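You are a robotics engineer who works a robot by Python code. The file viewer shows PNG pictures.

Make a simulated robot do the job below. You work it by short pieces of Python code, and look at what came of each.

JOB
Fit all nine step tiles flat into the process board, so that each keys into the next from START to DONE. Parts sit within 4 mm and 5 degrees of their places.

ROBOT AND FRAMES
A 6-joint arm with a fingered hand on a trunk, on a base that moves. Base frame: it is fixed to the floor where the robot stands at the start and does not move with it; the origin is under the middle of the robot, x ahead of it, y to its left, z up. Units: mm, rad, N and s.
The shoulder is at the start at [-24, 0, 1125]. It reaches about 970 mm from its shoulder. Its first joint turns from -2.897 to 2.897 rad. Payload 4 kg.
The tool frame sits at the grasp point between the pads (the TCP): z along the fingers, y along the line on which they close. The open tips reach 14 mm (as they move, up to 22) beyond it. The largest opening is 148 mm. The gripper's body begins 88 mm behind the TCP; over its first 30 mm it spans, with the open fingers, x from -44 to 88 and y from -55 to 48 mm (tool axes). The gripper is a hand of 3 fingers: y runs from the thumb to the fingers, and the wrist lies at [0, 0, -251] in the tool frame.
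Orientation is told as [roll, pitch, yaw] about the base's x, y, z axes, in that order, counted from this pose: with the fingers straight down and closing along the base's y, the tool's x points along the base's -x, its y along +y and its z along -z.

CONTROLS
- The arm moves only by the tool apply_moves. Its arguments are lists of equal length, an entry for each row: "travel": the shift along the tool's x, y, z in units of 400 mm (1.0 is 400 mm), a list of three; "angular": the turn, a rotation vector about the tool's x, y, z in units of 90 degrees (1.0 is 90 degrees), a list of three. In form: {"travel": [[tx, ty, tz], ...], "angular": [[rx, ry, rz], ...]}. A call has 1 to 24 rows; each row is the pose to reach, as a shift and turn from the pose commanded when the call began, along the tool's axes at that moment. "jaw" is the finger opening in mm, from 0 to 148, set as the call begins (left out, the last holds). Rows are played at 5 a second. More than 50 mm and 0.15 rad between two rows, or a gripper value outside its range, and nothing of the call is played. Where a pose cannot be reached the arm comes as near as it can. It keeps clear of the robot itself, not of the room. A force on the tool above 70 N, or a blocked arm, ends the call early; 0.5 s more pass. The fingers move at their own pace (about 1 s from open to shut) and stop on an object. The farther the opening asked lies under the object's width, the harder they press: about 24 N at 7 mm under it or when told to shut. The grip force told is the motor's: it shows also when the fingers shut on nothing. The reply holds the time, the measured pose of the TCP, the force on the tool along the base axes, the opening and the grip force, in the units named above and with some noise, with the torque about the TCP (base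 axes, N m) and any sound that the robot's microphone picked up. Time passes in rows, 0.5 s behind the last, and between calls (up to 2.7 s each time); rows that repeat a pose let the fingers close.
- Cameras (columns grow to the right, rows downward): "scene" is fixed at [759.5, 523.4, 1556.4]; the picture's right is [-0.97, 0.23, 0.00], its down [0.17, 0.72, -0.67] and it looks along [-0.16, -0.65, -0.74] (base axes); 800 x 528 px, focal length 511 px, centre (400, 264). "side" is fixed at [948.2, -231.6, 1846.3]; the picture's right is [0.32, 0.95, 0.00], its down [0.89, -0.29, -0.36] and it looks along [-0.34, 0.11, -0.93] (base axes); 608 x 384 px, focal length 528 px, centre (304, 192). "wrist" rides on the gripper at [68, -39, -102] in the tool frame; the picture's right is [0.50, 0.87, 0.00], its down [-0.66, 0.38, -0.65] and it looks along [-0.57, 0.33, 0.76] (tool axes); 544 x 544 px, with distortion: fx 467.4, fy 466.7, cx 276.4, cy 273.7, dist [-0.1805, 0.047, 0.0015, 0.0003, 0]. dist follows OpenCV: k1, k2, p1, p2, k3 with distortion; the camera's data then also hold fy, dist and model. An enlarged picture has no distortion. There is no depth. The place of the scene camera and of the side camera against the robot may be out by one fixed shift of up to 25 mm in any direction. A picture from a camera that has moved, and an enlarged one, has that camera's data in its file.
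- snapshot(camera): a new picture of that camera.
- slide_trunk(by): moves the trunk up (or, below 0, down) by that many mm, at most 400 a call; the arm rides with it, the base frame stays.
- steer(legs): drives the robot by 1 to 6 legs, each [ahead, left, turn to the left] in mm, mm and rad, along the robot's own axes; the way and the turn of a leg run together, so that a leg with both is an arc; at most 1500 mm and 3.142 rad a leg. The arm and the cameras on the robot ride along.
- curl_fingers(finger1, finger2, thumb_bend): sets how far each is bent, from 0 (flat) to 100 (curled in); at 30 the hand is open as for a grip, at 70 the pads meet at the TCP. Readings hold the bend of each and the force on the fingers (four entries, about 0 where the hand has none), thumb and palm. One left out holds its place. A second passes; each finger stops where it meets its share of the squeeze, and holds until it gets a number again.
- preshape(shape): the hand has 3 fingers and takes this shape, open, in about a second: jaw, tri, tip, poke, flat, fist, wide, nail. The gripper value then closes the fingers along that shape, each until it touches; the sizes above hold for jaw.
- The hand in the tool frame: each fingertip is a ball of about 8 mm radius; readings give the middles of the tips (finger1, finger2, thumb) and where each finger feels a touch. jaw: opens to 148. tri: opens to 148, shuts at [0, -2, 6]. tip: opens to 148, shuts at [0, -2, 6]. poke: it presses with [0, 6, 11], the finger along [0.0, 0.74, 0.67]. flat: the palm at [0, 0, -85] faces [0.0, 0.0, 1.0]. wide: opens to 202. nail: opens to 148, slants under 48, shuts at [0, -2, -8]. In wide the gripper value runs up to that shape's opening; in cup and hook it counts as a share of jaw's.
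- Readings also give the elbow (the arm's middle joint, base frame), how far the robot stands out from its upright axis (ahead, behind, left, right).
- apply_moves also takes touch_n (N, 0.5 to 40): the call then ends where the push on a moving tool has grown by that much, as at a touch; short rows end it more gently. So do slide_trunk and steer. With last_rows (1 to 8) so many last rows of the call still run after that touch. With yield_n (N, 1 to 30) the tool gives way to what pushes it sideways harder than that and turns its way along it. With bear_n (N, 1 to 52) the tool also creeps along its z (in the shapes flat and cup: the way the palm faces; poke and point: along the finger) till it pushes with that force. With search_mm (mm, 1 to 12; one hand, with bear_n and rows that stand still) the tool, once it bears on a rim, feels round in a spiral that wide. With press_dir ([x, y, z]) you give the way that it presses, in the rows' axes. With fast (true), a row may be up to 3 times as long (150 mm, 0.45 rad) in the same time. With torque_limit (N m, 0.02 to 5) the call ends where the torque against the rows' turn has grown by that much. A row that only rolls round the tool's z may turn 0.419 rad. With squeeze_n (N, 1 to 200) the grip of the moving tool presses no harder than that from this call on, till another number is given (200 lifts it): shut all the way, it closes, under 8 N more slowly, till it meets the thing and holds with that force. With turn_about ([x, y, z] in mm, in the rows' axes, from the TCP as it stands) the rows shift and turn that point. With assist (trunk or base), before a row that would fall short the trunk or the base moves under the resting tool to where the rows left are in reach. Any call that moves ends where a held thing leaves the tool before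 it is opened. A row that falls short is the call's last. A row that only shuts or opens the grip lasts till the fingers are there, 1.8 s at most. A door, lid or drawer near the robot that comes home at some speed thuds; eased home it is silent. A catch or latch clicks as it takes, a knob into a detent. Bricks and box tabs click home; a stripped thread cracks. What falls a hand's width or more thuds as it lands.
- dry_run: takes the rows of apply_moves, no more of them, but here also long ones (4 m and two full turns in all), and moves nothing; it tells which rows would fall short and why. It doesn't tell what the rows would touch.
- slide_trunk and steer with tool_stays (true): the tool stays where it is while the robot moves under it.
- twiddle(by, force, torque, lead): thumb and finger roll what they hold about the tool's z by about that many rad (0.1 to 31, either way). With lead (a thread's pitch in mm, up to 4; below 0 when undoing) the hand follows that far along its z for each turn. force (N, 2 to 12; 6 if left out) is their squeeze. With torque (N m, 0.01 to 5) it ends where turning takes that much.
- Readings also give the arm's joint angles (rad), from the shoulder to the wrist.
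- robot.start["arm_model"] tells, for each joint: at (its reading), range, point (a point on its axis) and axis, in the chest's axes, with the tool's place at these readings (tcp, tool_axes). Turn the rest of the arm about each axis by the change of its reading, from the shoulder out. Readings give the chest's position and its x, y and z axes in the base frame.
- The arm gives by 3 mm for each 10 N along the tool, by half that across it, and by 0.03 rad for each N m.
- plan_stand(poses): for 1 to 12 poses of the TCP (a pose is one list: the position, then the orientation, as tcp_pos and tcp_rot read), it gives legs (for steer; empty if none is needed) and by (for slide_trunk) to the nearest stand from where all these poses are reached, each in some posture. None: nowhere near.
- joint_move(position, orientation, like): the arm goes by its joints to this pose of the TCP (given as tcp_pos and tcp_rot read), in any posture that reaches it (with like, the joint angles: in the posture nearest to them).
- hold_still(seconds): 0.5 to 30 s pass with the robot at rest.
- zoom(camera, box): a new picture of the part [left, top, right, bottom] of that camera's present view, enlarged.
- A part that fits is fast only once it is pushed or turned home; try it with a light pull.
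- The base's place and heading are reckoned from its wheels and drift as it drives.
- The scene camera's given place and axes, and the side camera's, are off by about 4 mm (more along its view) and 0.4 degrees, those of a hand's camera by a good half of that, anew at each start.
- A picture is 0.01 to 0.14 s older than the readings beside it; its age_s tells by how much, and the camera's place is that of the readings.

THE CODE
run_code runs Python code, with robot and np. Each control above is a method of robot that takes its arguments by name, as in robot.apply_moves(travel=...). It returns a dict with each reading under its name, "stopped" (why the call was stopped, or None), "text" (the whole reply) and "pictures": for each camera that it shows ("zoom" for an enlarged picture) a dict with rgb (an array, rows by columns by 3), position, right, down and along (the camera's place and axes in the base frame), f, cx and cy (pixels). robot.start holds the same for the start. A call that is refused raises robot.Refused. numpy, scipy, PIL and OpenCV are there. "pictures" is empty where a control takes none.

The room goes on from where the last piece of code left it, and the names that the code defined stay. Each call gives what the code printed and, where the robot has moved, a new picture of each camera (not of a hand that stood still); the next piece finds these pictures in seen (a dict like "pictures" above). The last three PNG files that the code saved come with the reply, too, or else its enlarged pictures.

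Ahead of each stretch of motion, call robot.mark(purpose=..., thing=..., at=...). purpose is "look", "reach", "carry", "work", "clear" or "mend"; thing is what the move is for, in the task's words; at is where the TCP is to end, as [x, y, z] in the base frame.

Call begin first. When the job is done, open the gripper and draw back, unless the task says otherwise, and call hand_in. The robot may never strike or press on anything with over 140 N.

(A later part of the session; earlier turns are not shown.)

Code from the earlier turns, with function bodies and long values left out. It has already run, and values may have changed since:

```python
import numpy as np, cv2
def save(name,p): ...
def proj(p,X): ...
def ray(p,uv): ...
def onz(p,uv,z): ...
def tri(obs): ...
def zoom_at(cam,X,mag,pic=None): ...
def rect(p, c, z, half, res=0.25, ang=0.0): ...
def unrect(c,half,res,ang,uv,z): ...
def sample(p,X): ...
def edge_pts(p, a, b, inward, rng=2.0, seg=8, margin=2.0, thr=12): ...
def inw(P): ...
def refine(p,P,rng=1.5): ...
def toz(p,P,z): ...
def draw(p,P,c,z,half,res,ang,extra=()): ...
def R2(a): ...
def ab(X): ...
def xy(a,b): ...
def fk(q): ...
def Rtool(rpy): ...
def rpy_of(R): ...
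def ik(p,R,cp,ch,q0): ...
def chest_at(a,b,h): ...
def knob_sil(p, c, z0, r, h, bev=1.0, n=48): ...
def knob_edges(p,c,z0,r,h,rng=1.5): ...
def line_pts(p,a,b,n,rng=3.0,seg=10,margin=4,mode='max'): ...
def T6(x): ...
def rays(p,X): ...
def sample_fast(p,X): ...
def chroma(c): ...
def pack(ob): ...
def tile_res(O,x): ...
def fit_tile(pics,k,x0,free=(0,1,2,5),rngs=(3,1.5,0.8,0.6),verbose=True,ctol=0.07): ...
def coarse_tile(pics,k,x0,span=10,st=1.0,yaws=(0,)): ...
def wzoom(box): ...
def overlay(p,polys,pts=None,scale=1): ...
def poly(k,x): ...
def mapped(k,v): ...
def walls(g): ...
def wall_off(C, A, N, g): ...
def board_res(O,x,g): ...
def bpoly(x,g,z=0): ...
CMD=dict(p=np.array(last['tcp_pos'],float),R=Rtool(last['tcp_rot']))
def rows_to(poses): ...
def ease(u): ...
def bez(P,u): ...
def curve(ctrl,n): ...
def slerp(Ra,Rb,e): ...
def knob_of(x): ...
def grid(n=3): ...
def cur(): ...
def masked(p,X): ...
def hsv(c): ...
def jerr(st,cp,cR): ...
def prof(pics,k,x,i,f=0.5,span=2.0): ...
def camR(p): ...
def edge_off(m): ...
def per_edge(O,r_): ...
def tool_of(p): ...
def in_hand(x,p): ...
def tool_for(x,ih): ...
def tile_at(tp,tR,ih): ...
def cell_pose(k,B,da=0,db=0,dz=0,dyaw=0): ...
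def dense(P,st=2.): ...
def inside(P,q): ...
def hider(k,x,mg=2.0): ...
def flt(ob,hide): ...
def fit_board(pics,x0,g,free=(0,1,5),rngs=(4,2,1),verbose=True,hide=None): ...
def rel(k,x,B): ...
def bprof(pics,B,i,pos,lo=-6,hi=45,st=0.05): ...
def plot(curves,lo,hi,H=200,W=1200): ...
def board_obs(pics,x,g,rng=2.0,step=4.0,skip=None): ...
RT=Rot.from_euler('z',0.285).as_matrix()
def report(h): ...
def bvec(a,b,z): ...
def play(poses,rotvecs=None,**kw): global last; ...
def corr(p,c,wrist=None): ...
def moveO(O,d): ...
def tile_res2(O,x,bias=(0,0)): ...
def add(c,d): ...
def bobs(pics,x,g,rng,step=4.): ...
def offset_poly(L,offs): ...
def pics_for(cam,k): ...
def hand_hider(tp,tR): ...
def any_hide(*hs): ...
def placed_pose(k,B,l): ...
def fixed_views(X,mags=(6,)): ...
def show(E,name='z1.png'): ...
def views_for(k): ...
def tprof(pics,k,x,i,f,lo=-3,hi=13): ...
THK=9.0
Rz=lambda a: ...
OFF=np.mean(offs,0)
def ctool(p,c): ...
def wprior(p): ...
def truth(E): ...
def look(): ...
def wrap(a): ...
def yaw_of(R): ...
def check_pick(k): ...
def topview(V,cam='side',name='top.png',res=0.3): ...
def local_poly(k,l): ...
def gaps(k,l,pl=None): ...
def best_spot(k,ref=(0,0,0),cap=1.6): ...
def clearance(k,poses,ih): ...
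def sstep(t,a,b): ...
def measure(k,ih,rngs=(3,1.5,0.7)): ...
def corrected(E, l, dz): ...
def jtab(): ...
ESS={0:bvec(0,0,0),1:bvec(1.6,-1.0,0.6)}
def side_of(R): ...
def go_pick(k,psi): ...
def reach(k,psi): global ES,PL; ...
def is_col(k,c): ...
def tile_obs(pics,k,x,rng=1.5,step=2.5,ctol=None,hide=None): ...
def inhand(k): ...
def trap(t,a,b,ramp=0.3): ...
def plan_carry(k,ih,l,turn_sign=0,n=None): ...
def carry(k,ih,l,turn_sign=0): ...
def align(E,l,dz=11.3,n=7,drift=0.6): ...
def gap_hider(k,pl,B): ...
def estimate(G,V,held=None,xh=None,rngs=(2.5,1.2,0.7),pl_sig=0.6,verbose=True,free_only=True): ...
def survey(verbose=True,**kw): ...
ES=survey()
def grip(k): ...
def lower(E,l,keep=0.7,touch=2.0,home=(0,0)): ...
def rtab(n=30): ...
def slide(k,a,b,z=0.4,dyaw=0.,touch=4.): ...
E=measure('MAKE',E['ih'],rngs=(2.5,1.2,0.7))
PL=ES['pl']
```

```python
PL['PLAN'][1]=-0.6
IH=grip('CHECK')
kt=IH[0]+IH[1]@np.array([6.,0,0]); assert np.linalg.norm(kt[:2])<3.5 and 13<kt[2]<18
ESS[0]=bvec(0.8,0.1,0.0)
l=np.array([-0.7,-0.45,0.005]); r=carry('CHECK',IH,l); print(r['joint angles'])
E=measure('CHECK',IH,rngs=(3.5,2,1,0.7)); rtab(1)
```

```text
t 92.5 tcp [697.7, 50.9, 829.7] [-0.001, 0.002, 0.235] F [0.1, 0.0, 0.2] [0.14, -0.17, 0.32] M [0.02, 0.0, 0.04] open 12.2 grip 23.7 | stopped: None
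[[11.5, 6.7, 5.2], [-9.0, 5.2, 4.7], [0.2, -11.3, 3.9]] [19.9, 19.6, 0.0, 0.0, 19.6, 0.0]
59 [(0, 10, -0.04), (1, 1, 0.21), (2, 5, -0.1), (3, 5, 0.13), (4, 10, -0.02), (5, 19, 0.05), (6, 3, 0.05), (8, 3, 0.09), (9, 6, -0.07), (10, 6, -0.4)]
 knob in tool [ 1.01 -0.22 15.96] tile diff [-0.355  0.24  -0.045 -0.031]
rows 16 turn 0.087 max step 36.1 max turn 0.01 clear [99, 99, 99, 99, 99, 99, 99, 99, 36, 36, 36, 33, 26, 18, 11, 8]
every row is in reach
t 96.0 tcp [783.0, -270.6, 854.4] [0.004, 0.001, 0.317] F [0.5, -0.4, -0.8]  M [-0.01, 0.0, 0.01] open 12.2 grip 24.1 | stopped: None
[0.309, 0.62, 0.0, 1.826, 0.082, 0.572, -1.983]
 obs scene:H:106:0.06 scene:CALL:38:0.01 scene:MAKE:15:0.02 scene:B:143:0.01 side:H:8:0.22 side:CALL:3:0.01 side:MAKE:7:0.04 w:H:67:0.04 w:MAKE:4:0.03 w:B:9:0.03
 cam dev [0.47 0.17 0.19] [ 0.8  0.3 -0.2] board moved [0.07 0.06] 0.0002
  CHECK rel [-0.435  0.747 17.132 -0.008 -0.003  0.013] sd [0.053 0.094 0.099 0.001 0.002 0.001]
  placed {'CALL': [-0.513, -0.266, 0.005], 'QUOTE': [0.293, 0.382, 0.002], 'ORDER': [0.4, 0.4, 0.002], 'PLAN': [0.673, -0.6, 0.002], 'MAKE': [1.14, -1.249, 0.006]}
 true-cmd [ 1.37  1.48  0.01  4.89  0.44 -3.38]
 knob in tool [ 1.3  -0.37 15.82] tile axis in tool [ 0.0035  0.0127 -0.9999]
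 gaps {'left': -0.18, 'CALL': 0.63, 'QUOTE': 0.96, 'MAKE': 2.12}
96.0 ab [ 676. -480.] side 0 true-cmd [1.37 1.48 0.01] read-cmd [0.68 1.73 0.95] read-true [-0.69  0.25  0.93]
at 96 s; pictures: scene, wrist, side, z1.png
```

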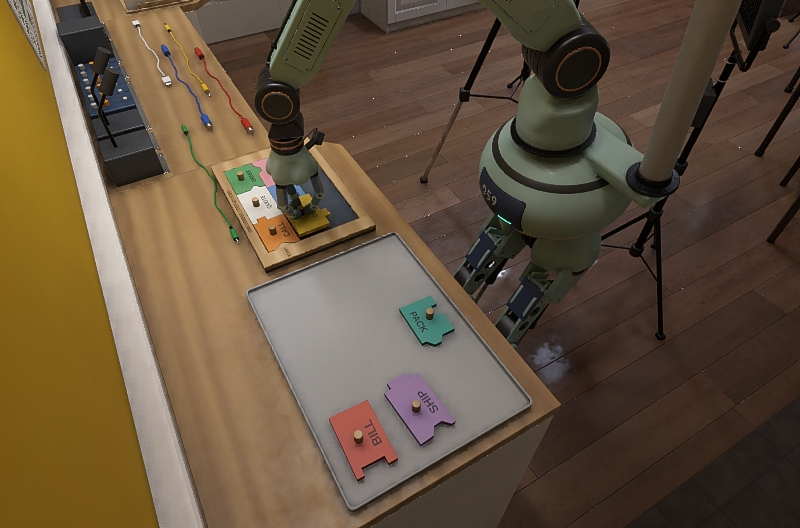

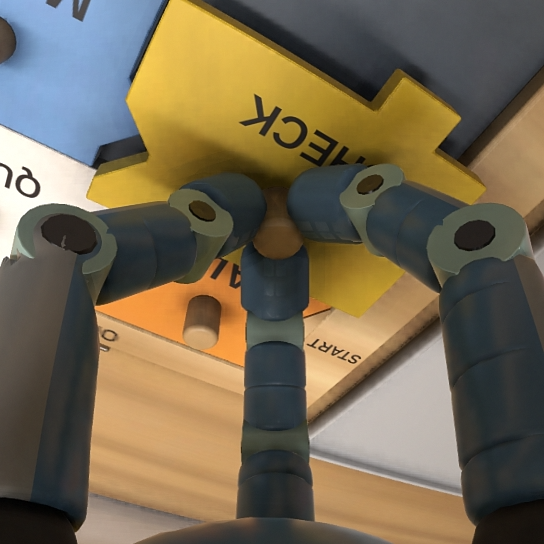

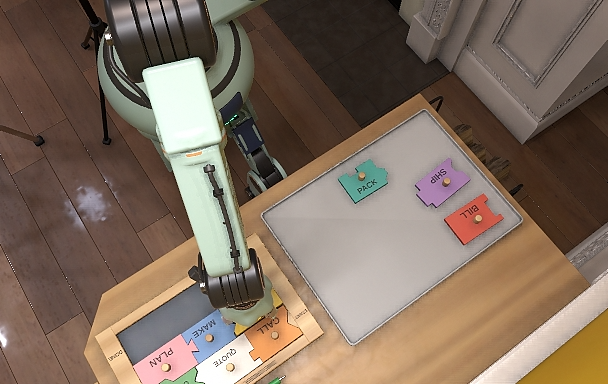

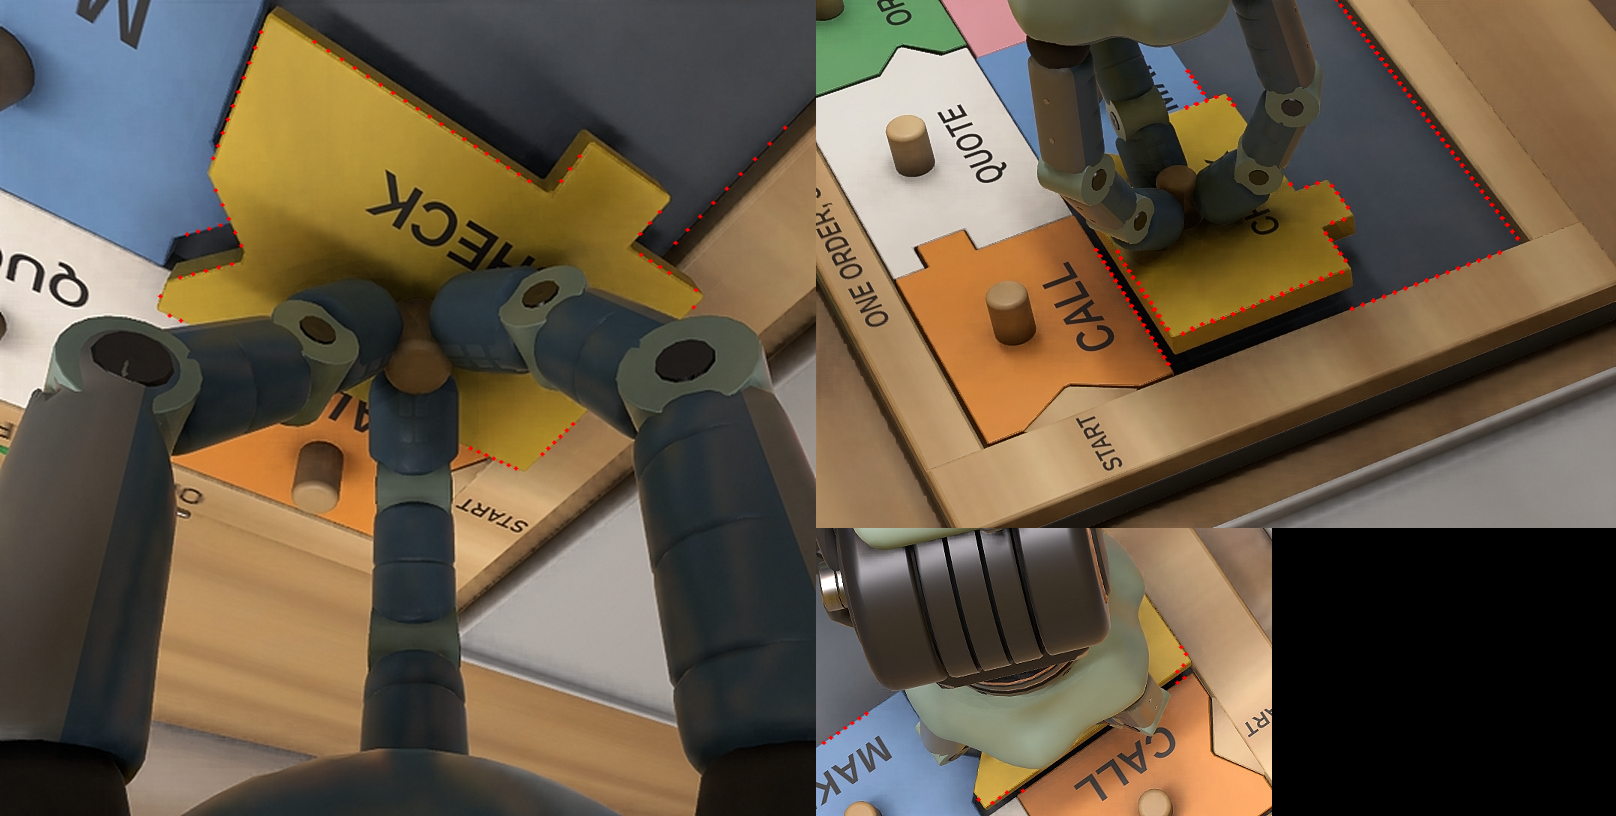

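```python
PL=E['pl']; l=best_spot('CHECK',(-0.5,-0.4,0))
r=align(E,l,dz=11.5,n=8,drift=0.7)
E=measure('CHECK',E['ih'],rngs=(2,1,0.7)); rtab(1)
```

```text
best [-0.881 -0.308  0.012] {'left': 0.91, 'CALL': 1.12, 'QUOTE': 1.46, 'MAKE': 0.99}
step [-0.05 -0.1  -5.62] -0.001
t 97.9 tcp [782.2, -271.5, 849.4] [0.004, -0.001, 0.317] F [-0.9, -1.3, -0.4]  M [0.0, 0.0, 0.02] open 12.2 grip 23.8 | stopped: None
 obs scene:H:104:0.06 scene:CALL:34:0.01 scene:MAKE:15:0.02 scene:B:143:0.01 side:H:8:0.20 side:MAKE:6:0.03 w:H:67:0.04 w:MAKE:4:0.03 w:B:9:0.01
 cam dev [ 0.39 -0.52 -0.32] [-0.4  0.7  0.6] board moved [0.07 0.08] 0.0002
  CHECK rel [-0.901 -0.211 11.675 -0.008 -0.002  0.013] sd [0.053 0.086 0.095 0.001 0.002 0.001]
  placed {'CALL': [-0.504, -0.266, 0.005], 'QUOTE': [0.293, 0.382, 0.002], 'ORDER': [0.4, 0.4, 0.002], 'PLAN': [0.673, -0.6, 0.002], 'MAKE': [1.168, -1.172, 0.007]}
 true-cmd [ 0.95  0.62  0.15  4.3  -1.77 -3.53]
 knob in tool [ 1.33 -0.36 15.79] tile axis in tool [ 0.      0.0126 -0.9999]
 gaps {'left': 0.8, 'CALL': 1.13, 'QUOTE': 1.46, 'MAKE': 1.02}
97.9 ab [ 676. -480.] side 0 true-cmd [0.95 0.62 0.15] read-cmd [-0.29  1.19  1.57] read-true [-1.24  0.57  1.42]
at 98 s; pictures: scene, wrist, side, z1.png
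```

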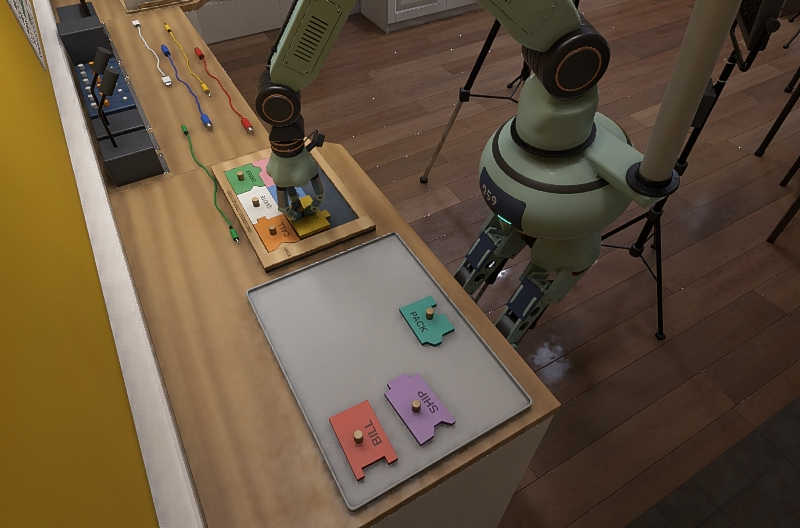

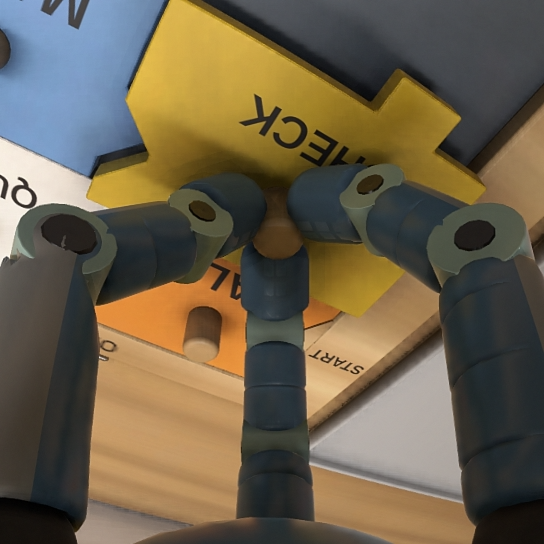

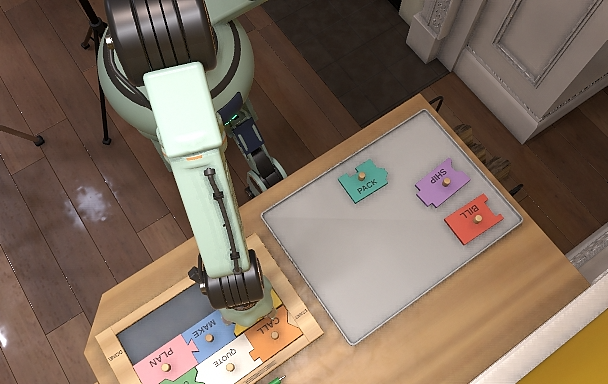

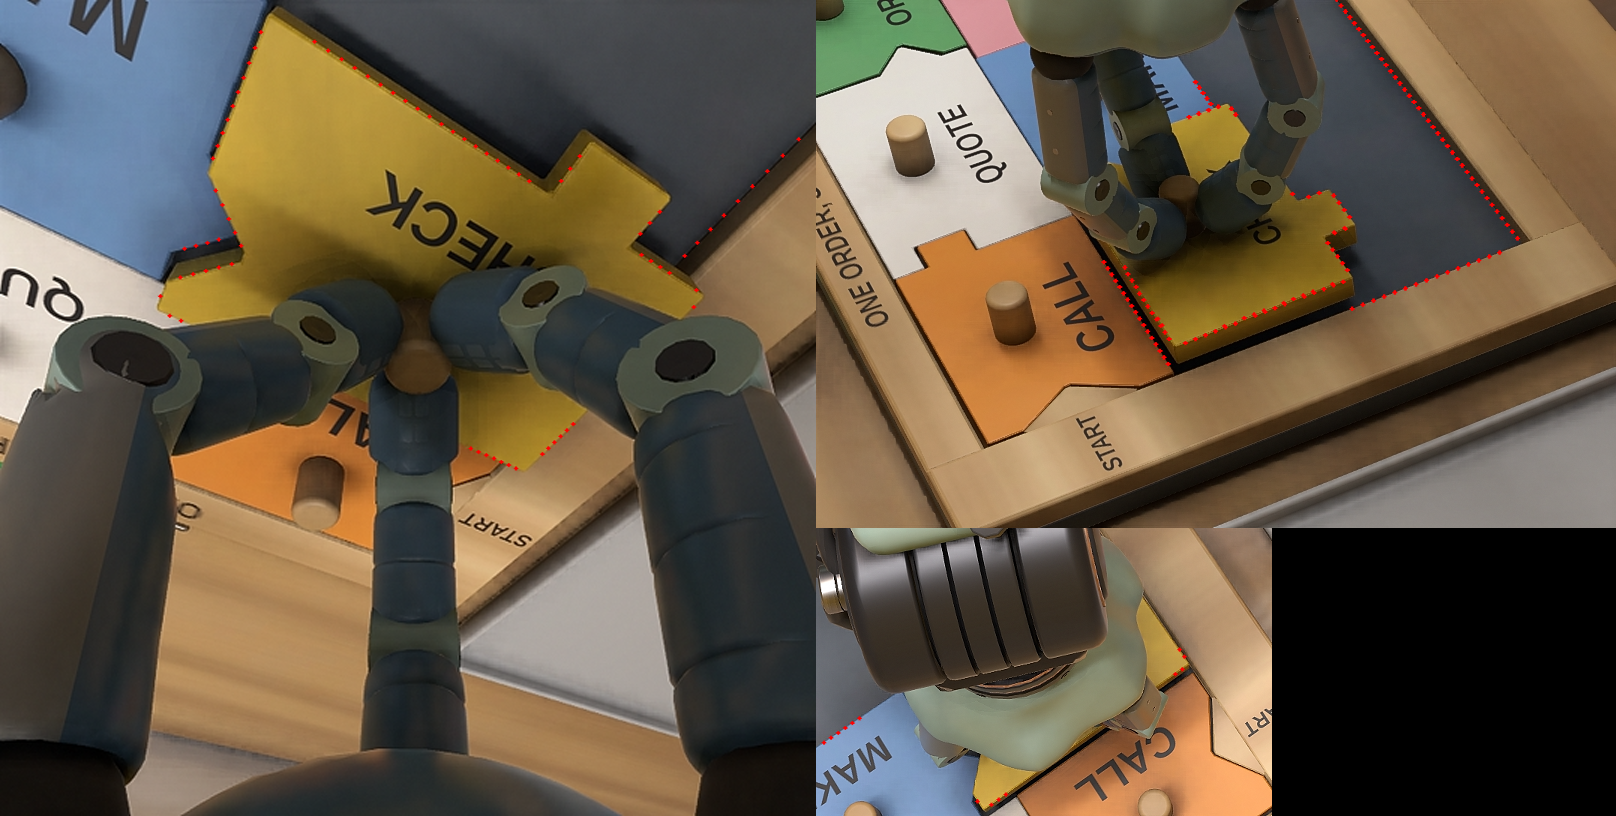

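```python
def lower(E,l,keep=0.7,touch=2.0,home=(0,0,0)):
    gp,gR=corrected(E,l,0.0); s0,R_=CMD['p'].copy(),CMD['R'].copy()
    e=E['tool'][0]+OFF-CMD['p']; gp=gp+(1-keep)*(e-ESS[side_of(R_)])
    H=s0[2]-gp[2]; free=max(E['l'][2]-THK-0.8,0.3)
    print('step',np.round((gp-s0)@RT,2),round(wrap(yaw_of(gR)-yaw_of(R_)),4))
    if free<3.5: zs=[free*0.35,free*0.8]; us=[0.6,1]
    else: zs=[free*u for u in (0.15,0.4,0.65,0.87)]; us=[0.35,0.8,1,1]
    zs+=[free+1.0,free+2.2]; rest=H-zs[-1]; hs=[0]*len(zs); zs+=[zs[-1]+(rest-1.0)*u for u in (0.3,0.6,0.85,1)]+[H-0.3,H+0.4]
    us+=[1]*(len(zs)-len(us)); hs+=[0.12,0.42,0.75,0.95,1,1]
    poses=[(np.r_[s0[:2]+(gp-s0)[:2]*u,s0[2]-z]+bvec(home[0]*h,home[1]*h,0),Rz(home[2]*h)@slerp(R_,gR,u)) for z,u,h in zip(zs,us,hs)]
    r=play(poses,touch_n=touch); print('went down',round(s0[2]-CMD['p'][2],1),'of',round(H,1)); return r
PL=E['pl']
r=lower(E,np.array([-0.9,-0.35,0.012]),keep=0.7,touch=2.5,home=(1.5,0,-0.01))
E=measure('CHECK',E['ih'],rngs=(2.5,1.2,0.7)); rtab(1)
```

```text
step [  0.04   0.01 -11.63] -0.0007
t 100.3 tcp [783.2, -272.9, 837.1] [0.001, 0.001, 0.308] F [0.1, -0.6, -0.6]  M [0.04, 0.0, -0.02] open 12.2 grip 24.0 | stopped: None
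went down 12.0 of 11.6
 obs scene:H:107:0.03 scene:MAKE:12:0.01 scene:B:140:0.01 side:H:8:0.12 side:MAKE:6:0.01 w:H:68:0.04 w:MAKE:4:0.06 w:B:7:0.02
 cam dev [ 1.17 -0.08  1.01] [ 0.4 -0.2 -0.4] board moved [0.07 0.06] 0.0001
  CHECK rel [-0.221 -0.361  0.073 -0.001  0.002 -0.   ] sd [0.056 0.088 0.092 0.001 0.002 0.001]
  placed {'CALL': [-0.504, -0.266, 0.005], 'QUOTE': [0.293, 0.382, 0.002], 'ORDER': [0.4, 0.4, 0.002], 'PLAN': [0.673, -0.6, 0.002], 'MAKE': [1.2, -0.986, 0.007]}
 true-cmd [ 0.08  0.18  0.43  5.61 -1.27 -0.11]
 knob in tool [ 1.31 -0.21 15.67] tile axis in tool [-0.003   0.0062 -1.    ]
 gaps {'left': 1.35, 'CALL': 0.49, 'QUOTE': 1.41, 'MAKE': 0.53}
100.3 ab [ 678. -480.] side 0 true-cmd [0.08 0.18 0.43] read-cmd [-1.27 -0.45  1.3 ] read-true [-1.36 -0.63  0.87]
at 100 s; pictures: scene, wrist, side, z1.png
```

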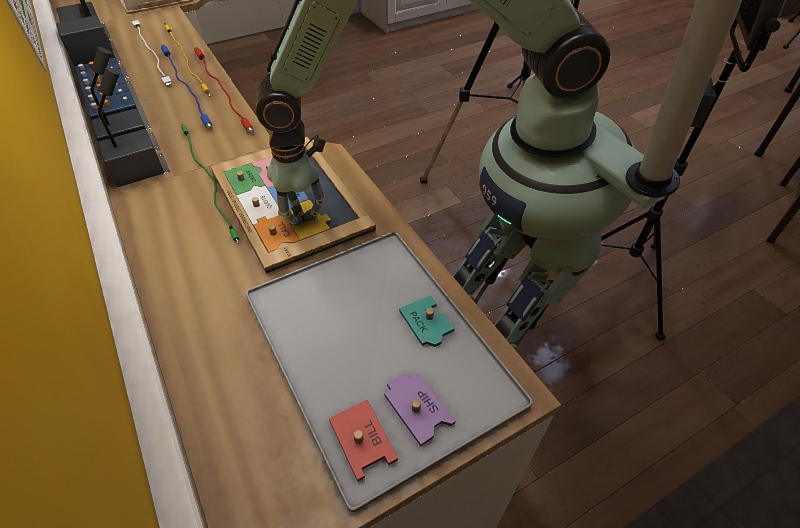

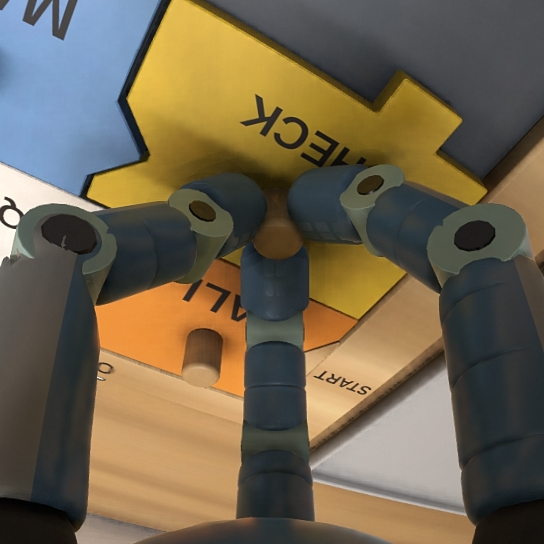

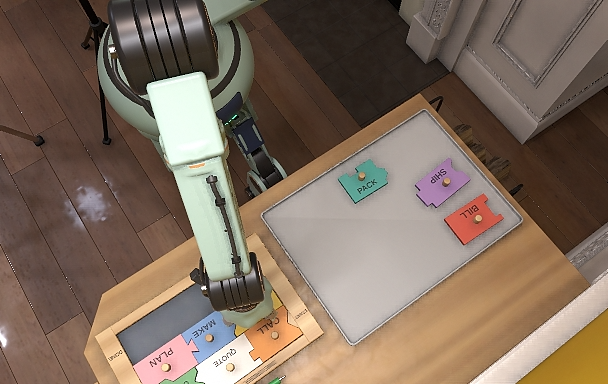

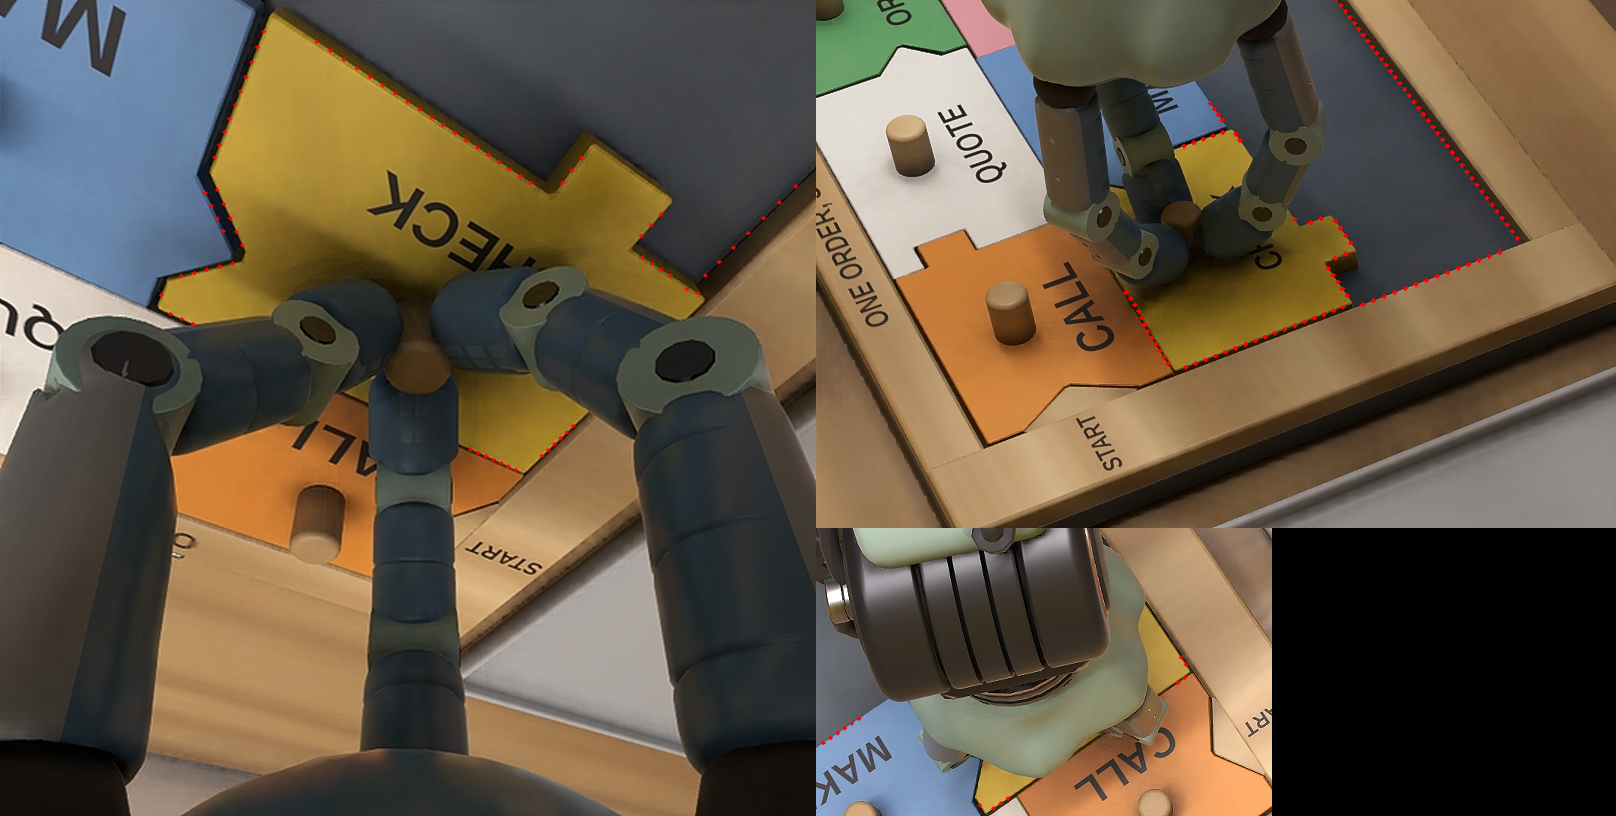

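```python
PL=E['pl']
r=slide('CHECK',1.5,0.1,0.1,0.0,touch=3.5)
E=measure('CHECK',E['ih'],rngs=(2.5,1.2,0.7)); rtab(1)
```

```text
t 101.2 tcp [783.9, -270.9, 836.9] [0.003, 0.001, 0.308] F [0.4, 0.2, 0.0]  M [0.02, 0.01, -0.02] open 12.2 grip 24.5 | stopped: None
 obs scene:H:107:0.03 scene:MAKE:12:0.02 scene:B:141:0.01 side:H:6:0.35 side:MAKE:6:0.02 w:H:67:0.04 w:B:6:0.02
 cam dev [-0.65  1.05  0.09] [0.9 1.3 1.1] board moved [0.07 0.06] 0.0001
  CHECK rel [ 1.354 -0.241  0.032 -0.001  0.003 -0.001] sd [0.061 0.087 0.091 0.001 0.002 0.001]
  placed {'CALL': [-0.504, -0.266, 0.005], 'QUOTE': [0.293, 0.382, 0.002], 'ORDER': [0.4, 0.4, 0.002], 'PLAN': [0.673, -0.6, 0.002], 'MAKE': [1.206, -0.986, 0.008]}
 true-cmd [ 0.2   0.22  0.39  4.97  0.09 -1.67]
 knob in tool [ 1.34 -0.21 15.78] tile axis in tool [-0.0027  0.0055 -1.    ]
 gaps {'left': 1.22, 'CALL': -0.62, 'QUOTE': -0.15, 'MAKE': 1.23}
101.2 ab [ 679. -480.] side 0 true-cmd [0.2  0.22 0.39] read-cmd [-1.54  1.17  1.  ] read-true [-1.74  0.96  0.61]
at 101 s; pictures: scene, wrist, side, z1.png
```

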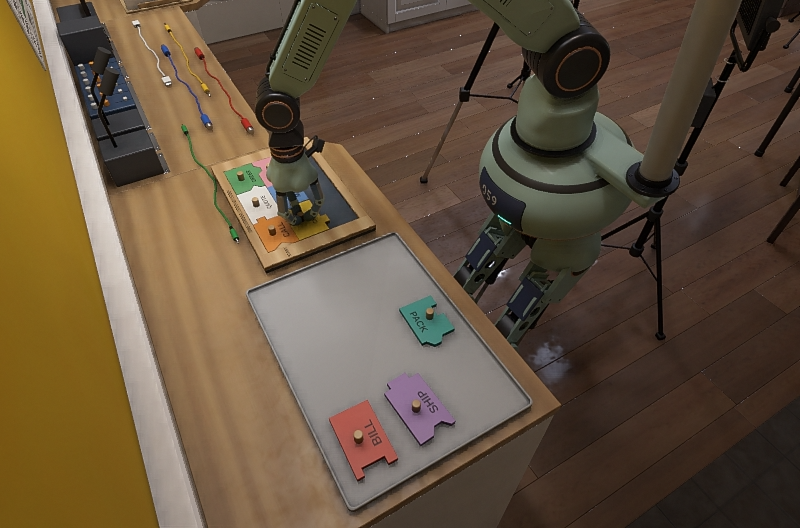

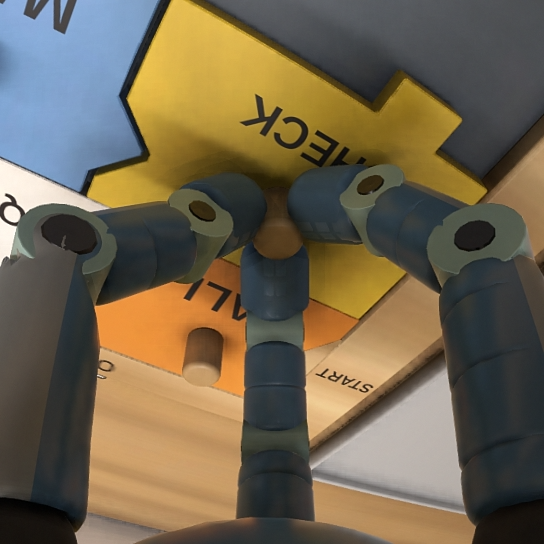

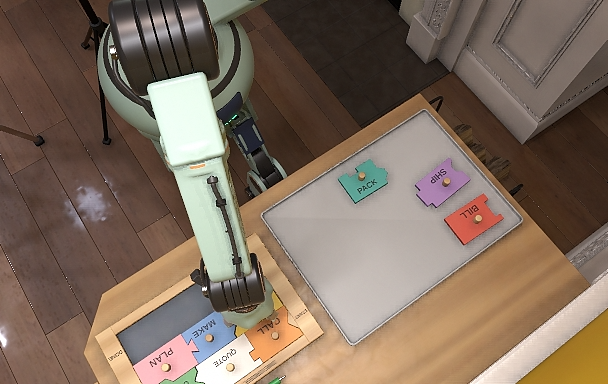

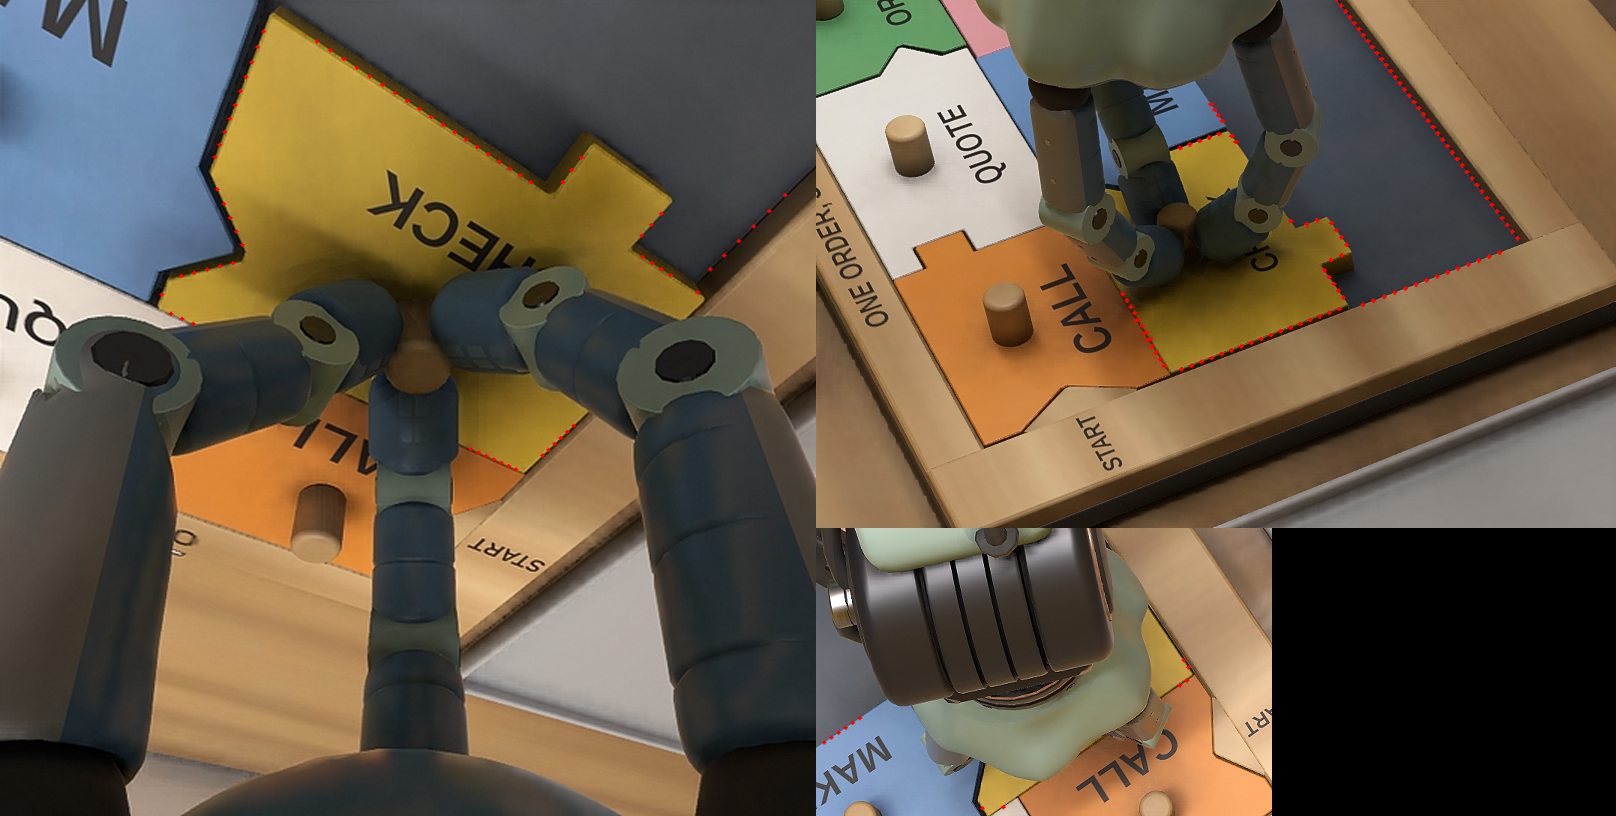

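```python
PL=E['pl']; PL['CHECK']=E['l'][[0,1,5]]; PL['CALL']=np.array([0.35,0.1,0.0])
reach('PACK',0.)
PL=ES['pl']; l=best_spot('PACK',(0.5,0,0))
```

```text
rows 19 least finger-knob gap 8.0 max step 38.1
every row is in reach
t 106.0 tcp [591.6, 18.3, 828.9] [-0.002, 0.004, 0.247] F [0.1, -0.2, -0.2]  M [0.0, 0.0, 0.0] open 36.3 grip 0.1 | stopped: None
[-0.447, 0.56, 0.0, 2.122, -0.168, 0.346, -0.937] [0.0, 0.0, 0.0, 0.0, 0.0, 0.0]
PACK [597.46  17.24 813.62] [ 0.     0.    -2.891] n 49 edges 10 med 0.167 p80 0.565
 knob in tool (wrist cam) [-1.    1.17 15.35] tile diff [-0.629 -0.501 -0.   ] cam-cmd [-1.27 -1.35 -1.15]
 obs side:PLAN:76:0.03 side:MAKE:99:0.05 side:CHECK:62:0.03 side:B:150:0.08 scene:PLAN:82:0.02 scene:MAKE:88:0.06 scene:CHECK:107:0.02 scene:B:271:0.04
 cam dev [0. 0. 0.] [0. 0. 0.] board moved [0.04 0.01] -0.0
  placed {'CALL': [0.35, 0.1, 0.0], 'QUOTE': [0.293, 0.382, 0.002], 'ORDER': [0.4, 0.4, 0.002], 'PLAN': [0.682, -0.6, 0.003], 'MAKE': [1.193, -0.986, 0.004], 'CHECK': [1.336, -0.176, 0.0]}
best [ 0.628 -0.378  0.004] {'near': 1.42, 'left': 1.25, 'CHECK': 1.18}
at 106 s; pictures: scene, wrist, side, top.png
```

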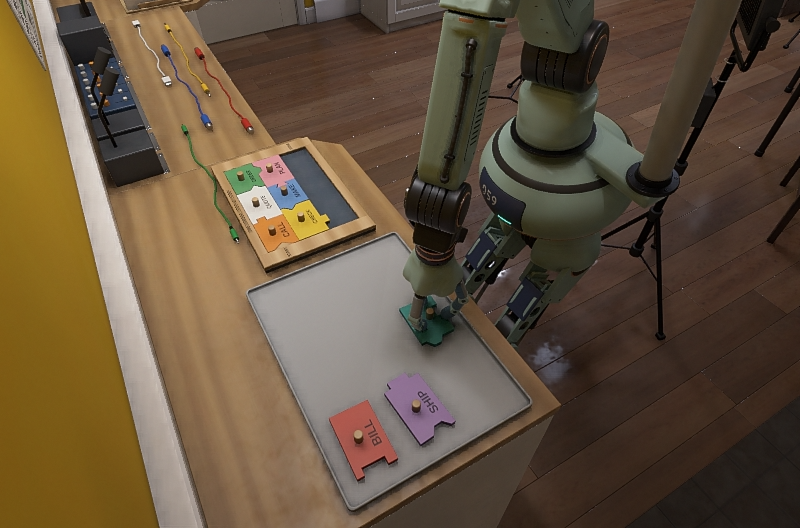

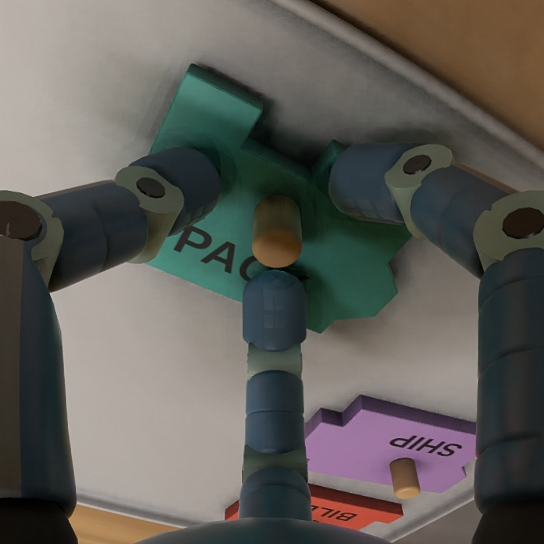

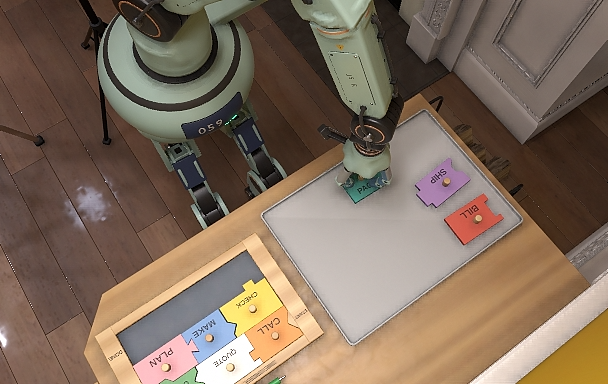

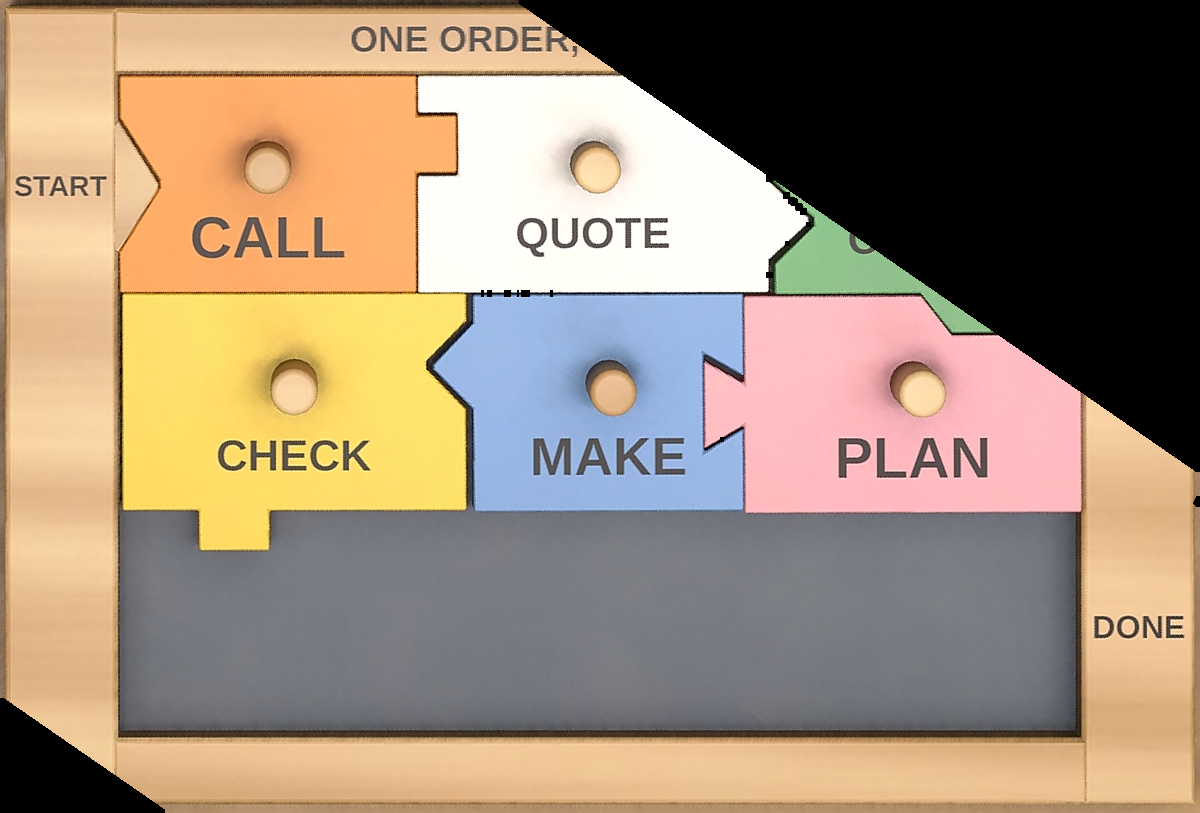

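```python
IH=grip('PACK')
kt=IH[0]+IH[1]@np.array([6.,0,0]); assert np.linalg.norm(kt[:2])<3.5 and 12.5<kt[2]<18
ESS[1]=bvec(1.1,-0.6,0.5)
l=np.array([0.6,-0.35,0.0]); r=carry('PACK',IH,l,-1); print(r['joint angles'])
E=measure('PACK',IH,rngs=(3.5,2,1,0.7)); rtab(1)
```

```text
t 107.5 tcp [591.5, 18.2, 829.1] [-0.002, 0.002, 0.249] F [1.3, 0.3, 0.2] [0.11, 0.0, -0.15] M [-0.01, 0.0, -0.01] open 10.0 grip 20.2 | stopped: None
[[10.7, 5.5, 4.9], [-10.2, 5.5, 5.5], [-0.5, -11.5, 4.9]] [14.6, 14.8, 0.0, 0.0, 14.2, 0.0]
37 [(0, 5, -0.18), (1, 15, 0.04), (2, 7, -0.05), (3, 3, 0.27), (4, 6, 0.01), (5, 1, -1.18), (6, 2, -0.38), (9, 3, 0.48), (10, 3, 0.03), (11, 1, 0.0)]
 knob in tool [-0.46  0.12 15.99] tile diff [-0.975 -1.634 -0.397  0.011]
rows 24 turn -3.121 max step 21.5 max turn 0.22 clear [99, 99, 99, 99, 99, 99, 99, 99, 99, 99, 99, 99, 99, 36, 36, 36, 36, 36, 36, 33, 26, 17, 10, 8]
every row is in reach
t 112.7 tcp [718.4, -279.4, 852.6] [-0.002, -0.002, -2.872] F [0.0, 0.1, -0.3]  M [0.0, 0.03, -0.03] open 10.5 grip 22.5 | stopped: None
[0.33, 0.524, 0.0, 2.061, 0.105, 0.435, 1.157]
 obs scene:H:108:0.09 scene:PLAN:29:0.02 scene:CHECK:42:0.02 scene:B:7:0.01 side:H:5:0.44 side:CHECK:3:0.08 side:B:8:0.01 w:H:27:0.05 w:CHECK:20:0.01 w:B:9:0.00
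 cam dev [ 0.66  0.83 -0.26] [ 1.1 -0.7  0.3] board moved [-0.05 -0.01] -0.0001
  PACK rel [ 2.57   0.473 16.747  0.012 -0.002 -0.034] sd [0.056 0.27  0.248 0.002 0.003 0.002]
  placed {'CALL': [0.35, 0.1, 0.0], 'QUOTE': [0.293, 0.382, 0.002], 'ORDER': [0.4, 0.4, 0.002], 'PLAN': [0.781, -0.6, 0.002], 'MAKE': [1.193, -0.986, 0.004], 'CHECK': [1.366, -0.338, 0.002]}
 true-cmd [ 2.51  0.32 -0.83  1.76  1.24  0.07]
 knob in tool [ 0.1   0.42 14.9 ] tile axis in tool [-0.0033  0.0098 -0.9999]
 gaps {'near': 2.14, 'left': -0.54, 'CHECK': -0.9}
112.7 ab [ 610. -469.] side 1 true-cmd [ 2.51  0.32 -0.83] read-cmd [ 1.82  0.86 -0.39] read-true [-0.69  0.54  0.44]
at 113 s; pictures: scene, wrist, side, z1.png
```

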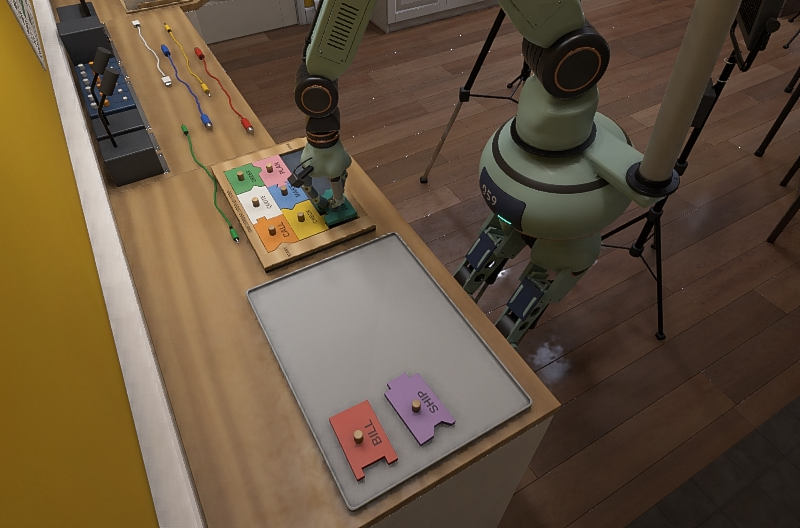

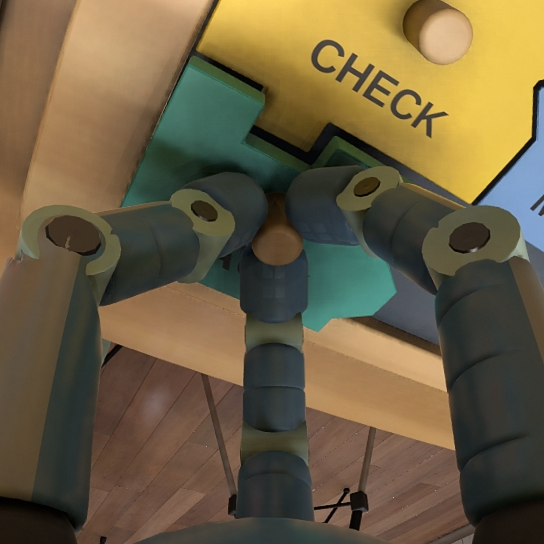

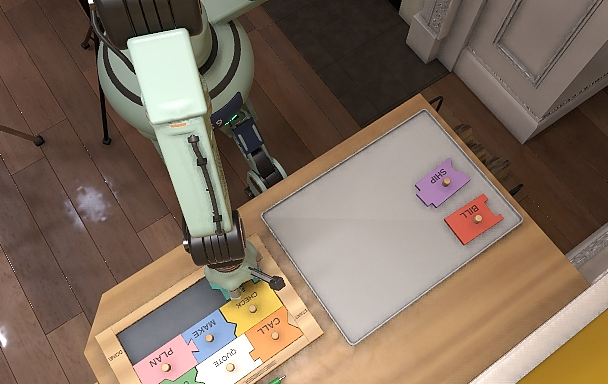

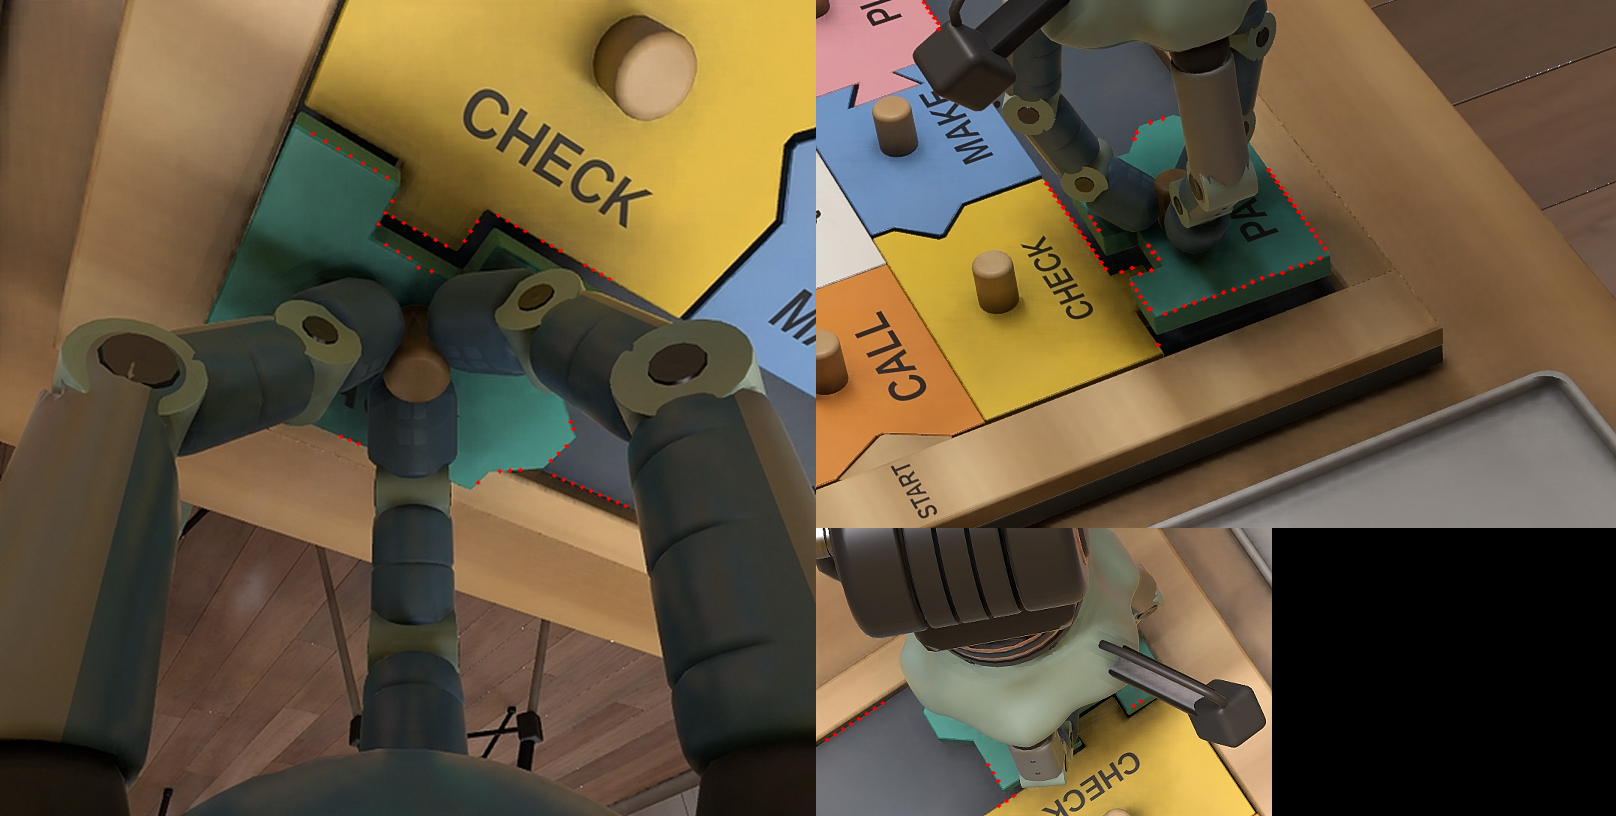

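```python
ESS[1]=bvec(0.6,-0.3,0.3)
PL=E['pl']; l=best_spot('PACK',(0.5,-0.3,0))
r=align(E,l,dz=11.5,n=8,drift=0.75)
E=measure('PACK',E['ih'],rngs=(2,1,0.7)); rtab(1)
za=wzoom([215,70,365,220]); save('z2.png',np.hstack([overlay(corr(za,E['cw']),[poly('PACK',E['x']),poly('PACK',E['x']-[0,0,THK,0,0,0]),poly('CHECK',placed_pose('CHECK',E['B'],E['pl']['CHECK']))]),za['rgb']]))
```

```text
best [ 0.632 -0.537  0.004] {'near': 1.43, 'left': 1.42, 'CHECK': 1.24}
step [-0.5  -0.42 -6.09] 0.0373
t 114.5 tcp [715.6, -281.2, 848.3] [-0.001, -0.001, -2.837] F [-0.1, -0.5, -0.4]  M [0.02, 0.01, -0.03] open 10.5 grip 22.7 | stopped: None
 obs scene:H:101:0.09 scene:PLAN:38:0.02 scene:CHECK:46:0.02 scene:B:8:0.01 side:H:6:0.30 side:CHECK:8:0.04 side:B:7:0.02 w:H:29:0.07 w:CHECK:26:0.02 w:B:11:0.02
 cam dev [0.68 0.44 0.41] [ 0.7 -0.1  1. ] board moved [-0.06 -0.02] -0.0003
  PACK rel [ 0.75  -0.54  12.362  0.016  0.001 -0.001] sd [0.056 0.223 0.213 0.002 0.003 0.002]
  placed {'CALL': [0.35, 0.1, 0.0], 'QUOTE': [0.293, 0.382, 0.002], 'ORDER': [0.4, 0.4, 0.002], 'PLAN': [0.802, -0.6, 0.003], 'MAKE': [1.193, -0.986, 0.004], 'CHECK': [1.382, -0.391, 0.001]}
 true-cmd [ 1.09 -0.12  0.62  1.33  0.83 -4.02]
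 knob in tool [ 0.2   0.38 14.66] tile axis in tool [-0.0002  0.0143 -0.9999]
 gaps {'near': 1.64, 'left': 1.49, 'CHECK': 1.1}
114.5 ab [ 610. -470.] side 1 true-cmd [ 1.09 -0.12  0.62] read-cmd [-0.87  0.33  1.41] read-true [-1.96  0.45  0.79]
at 115 s; pictures: scene, wrist, side, z1.png, z2.png
```

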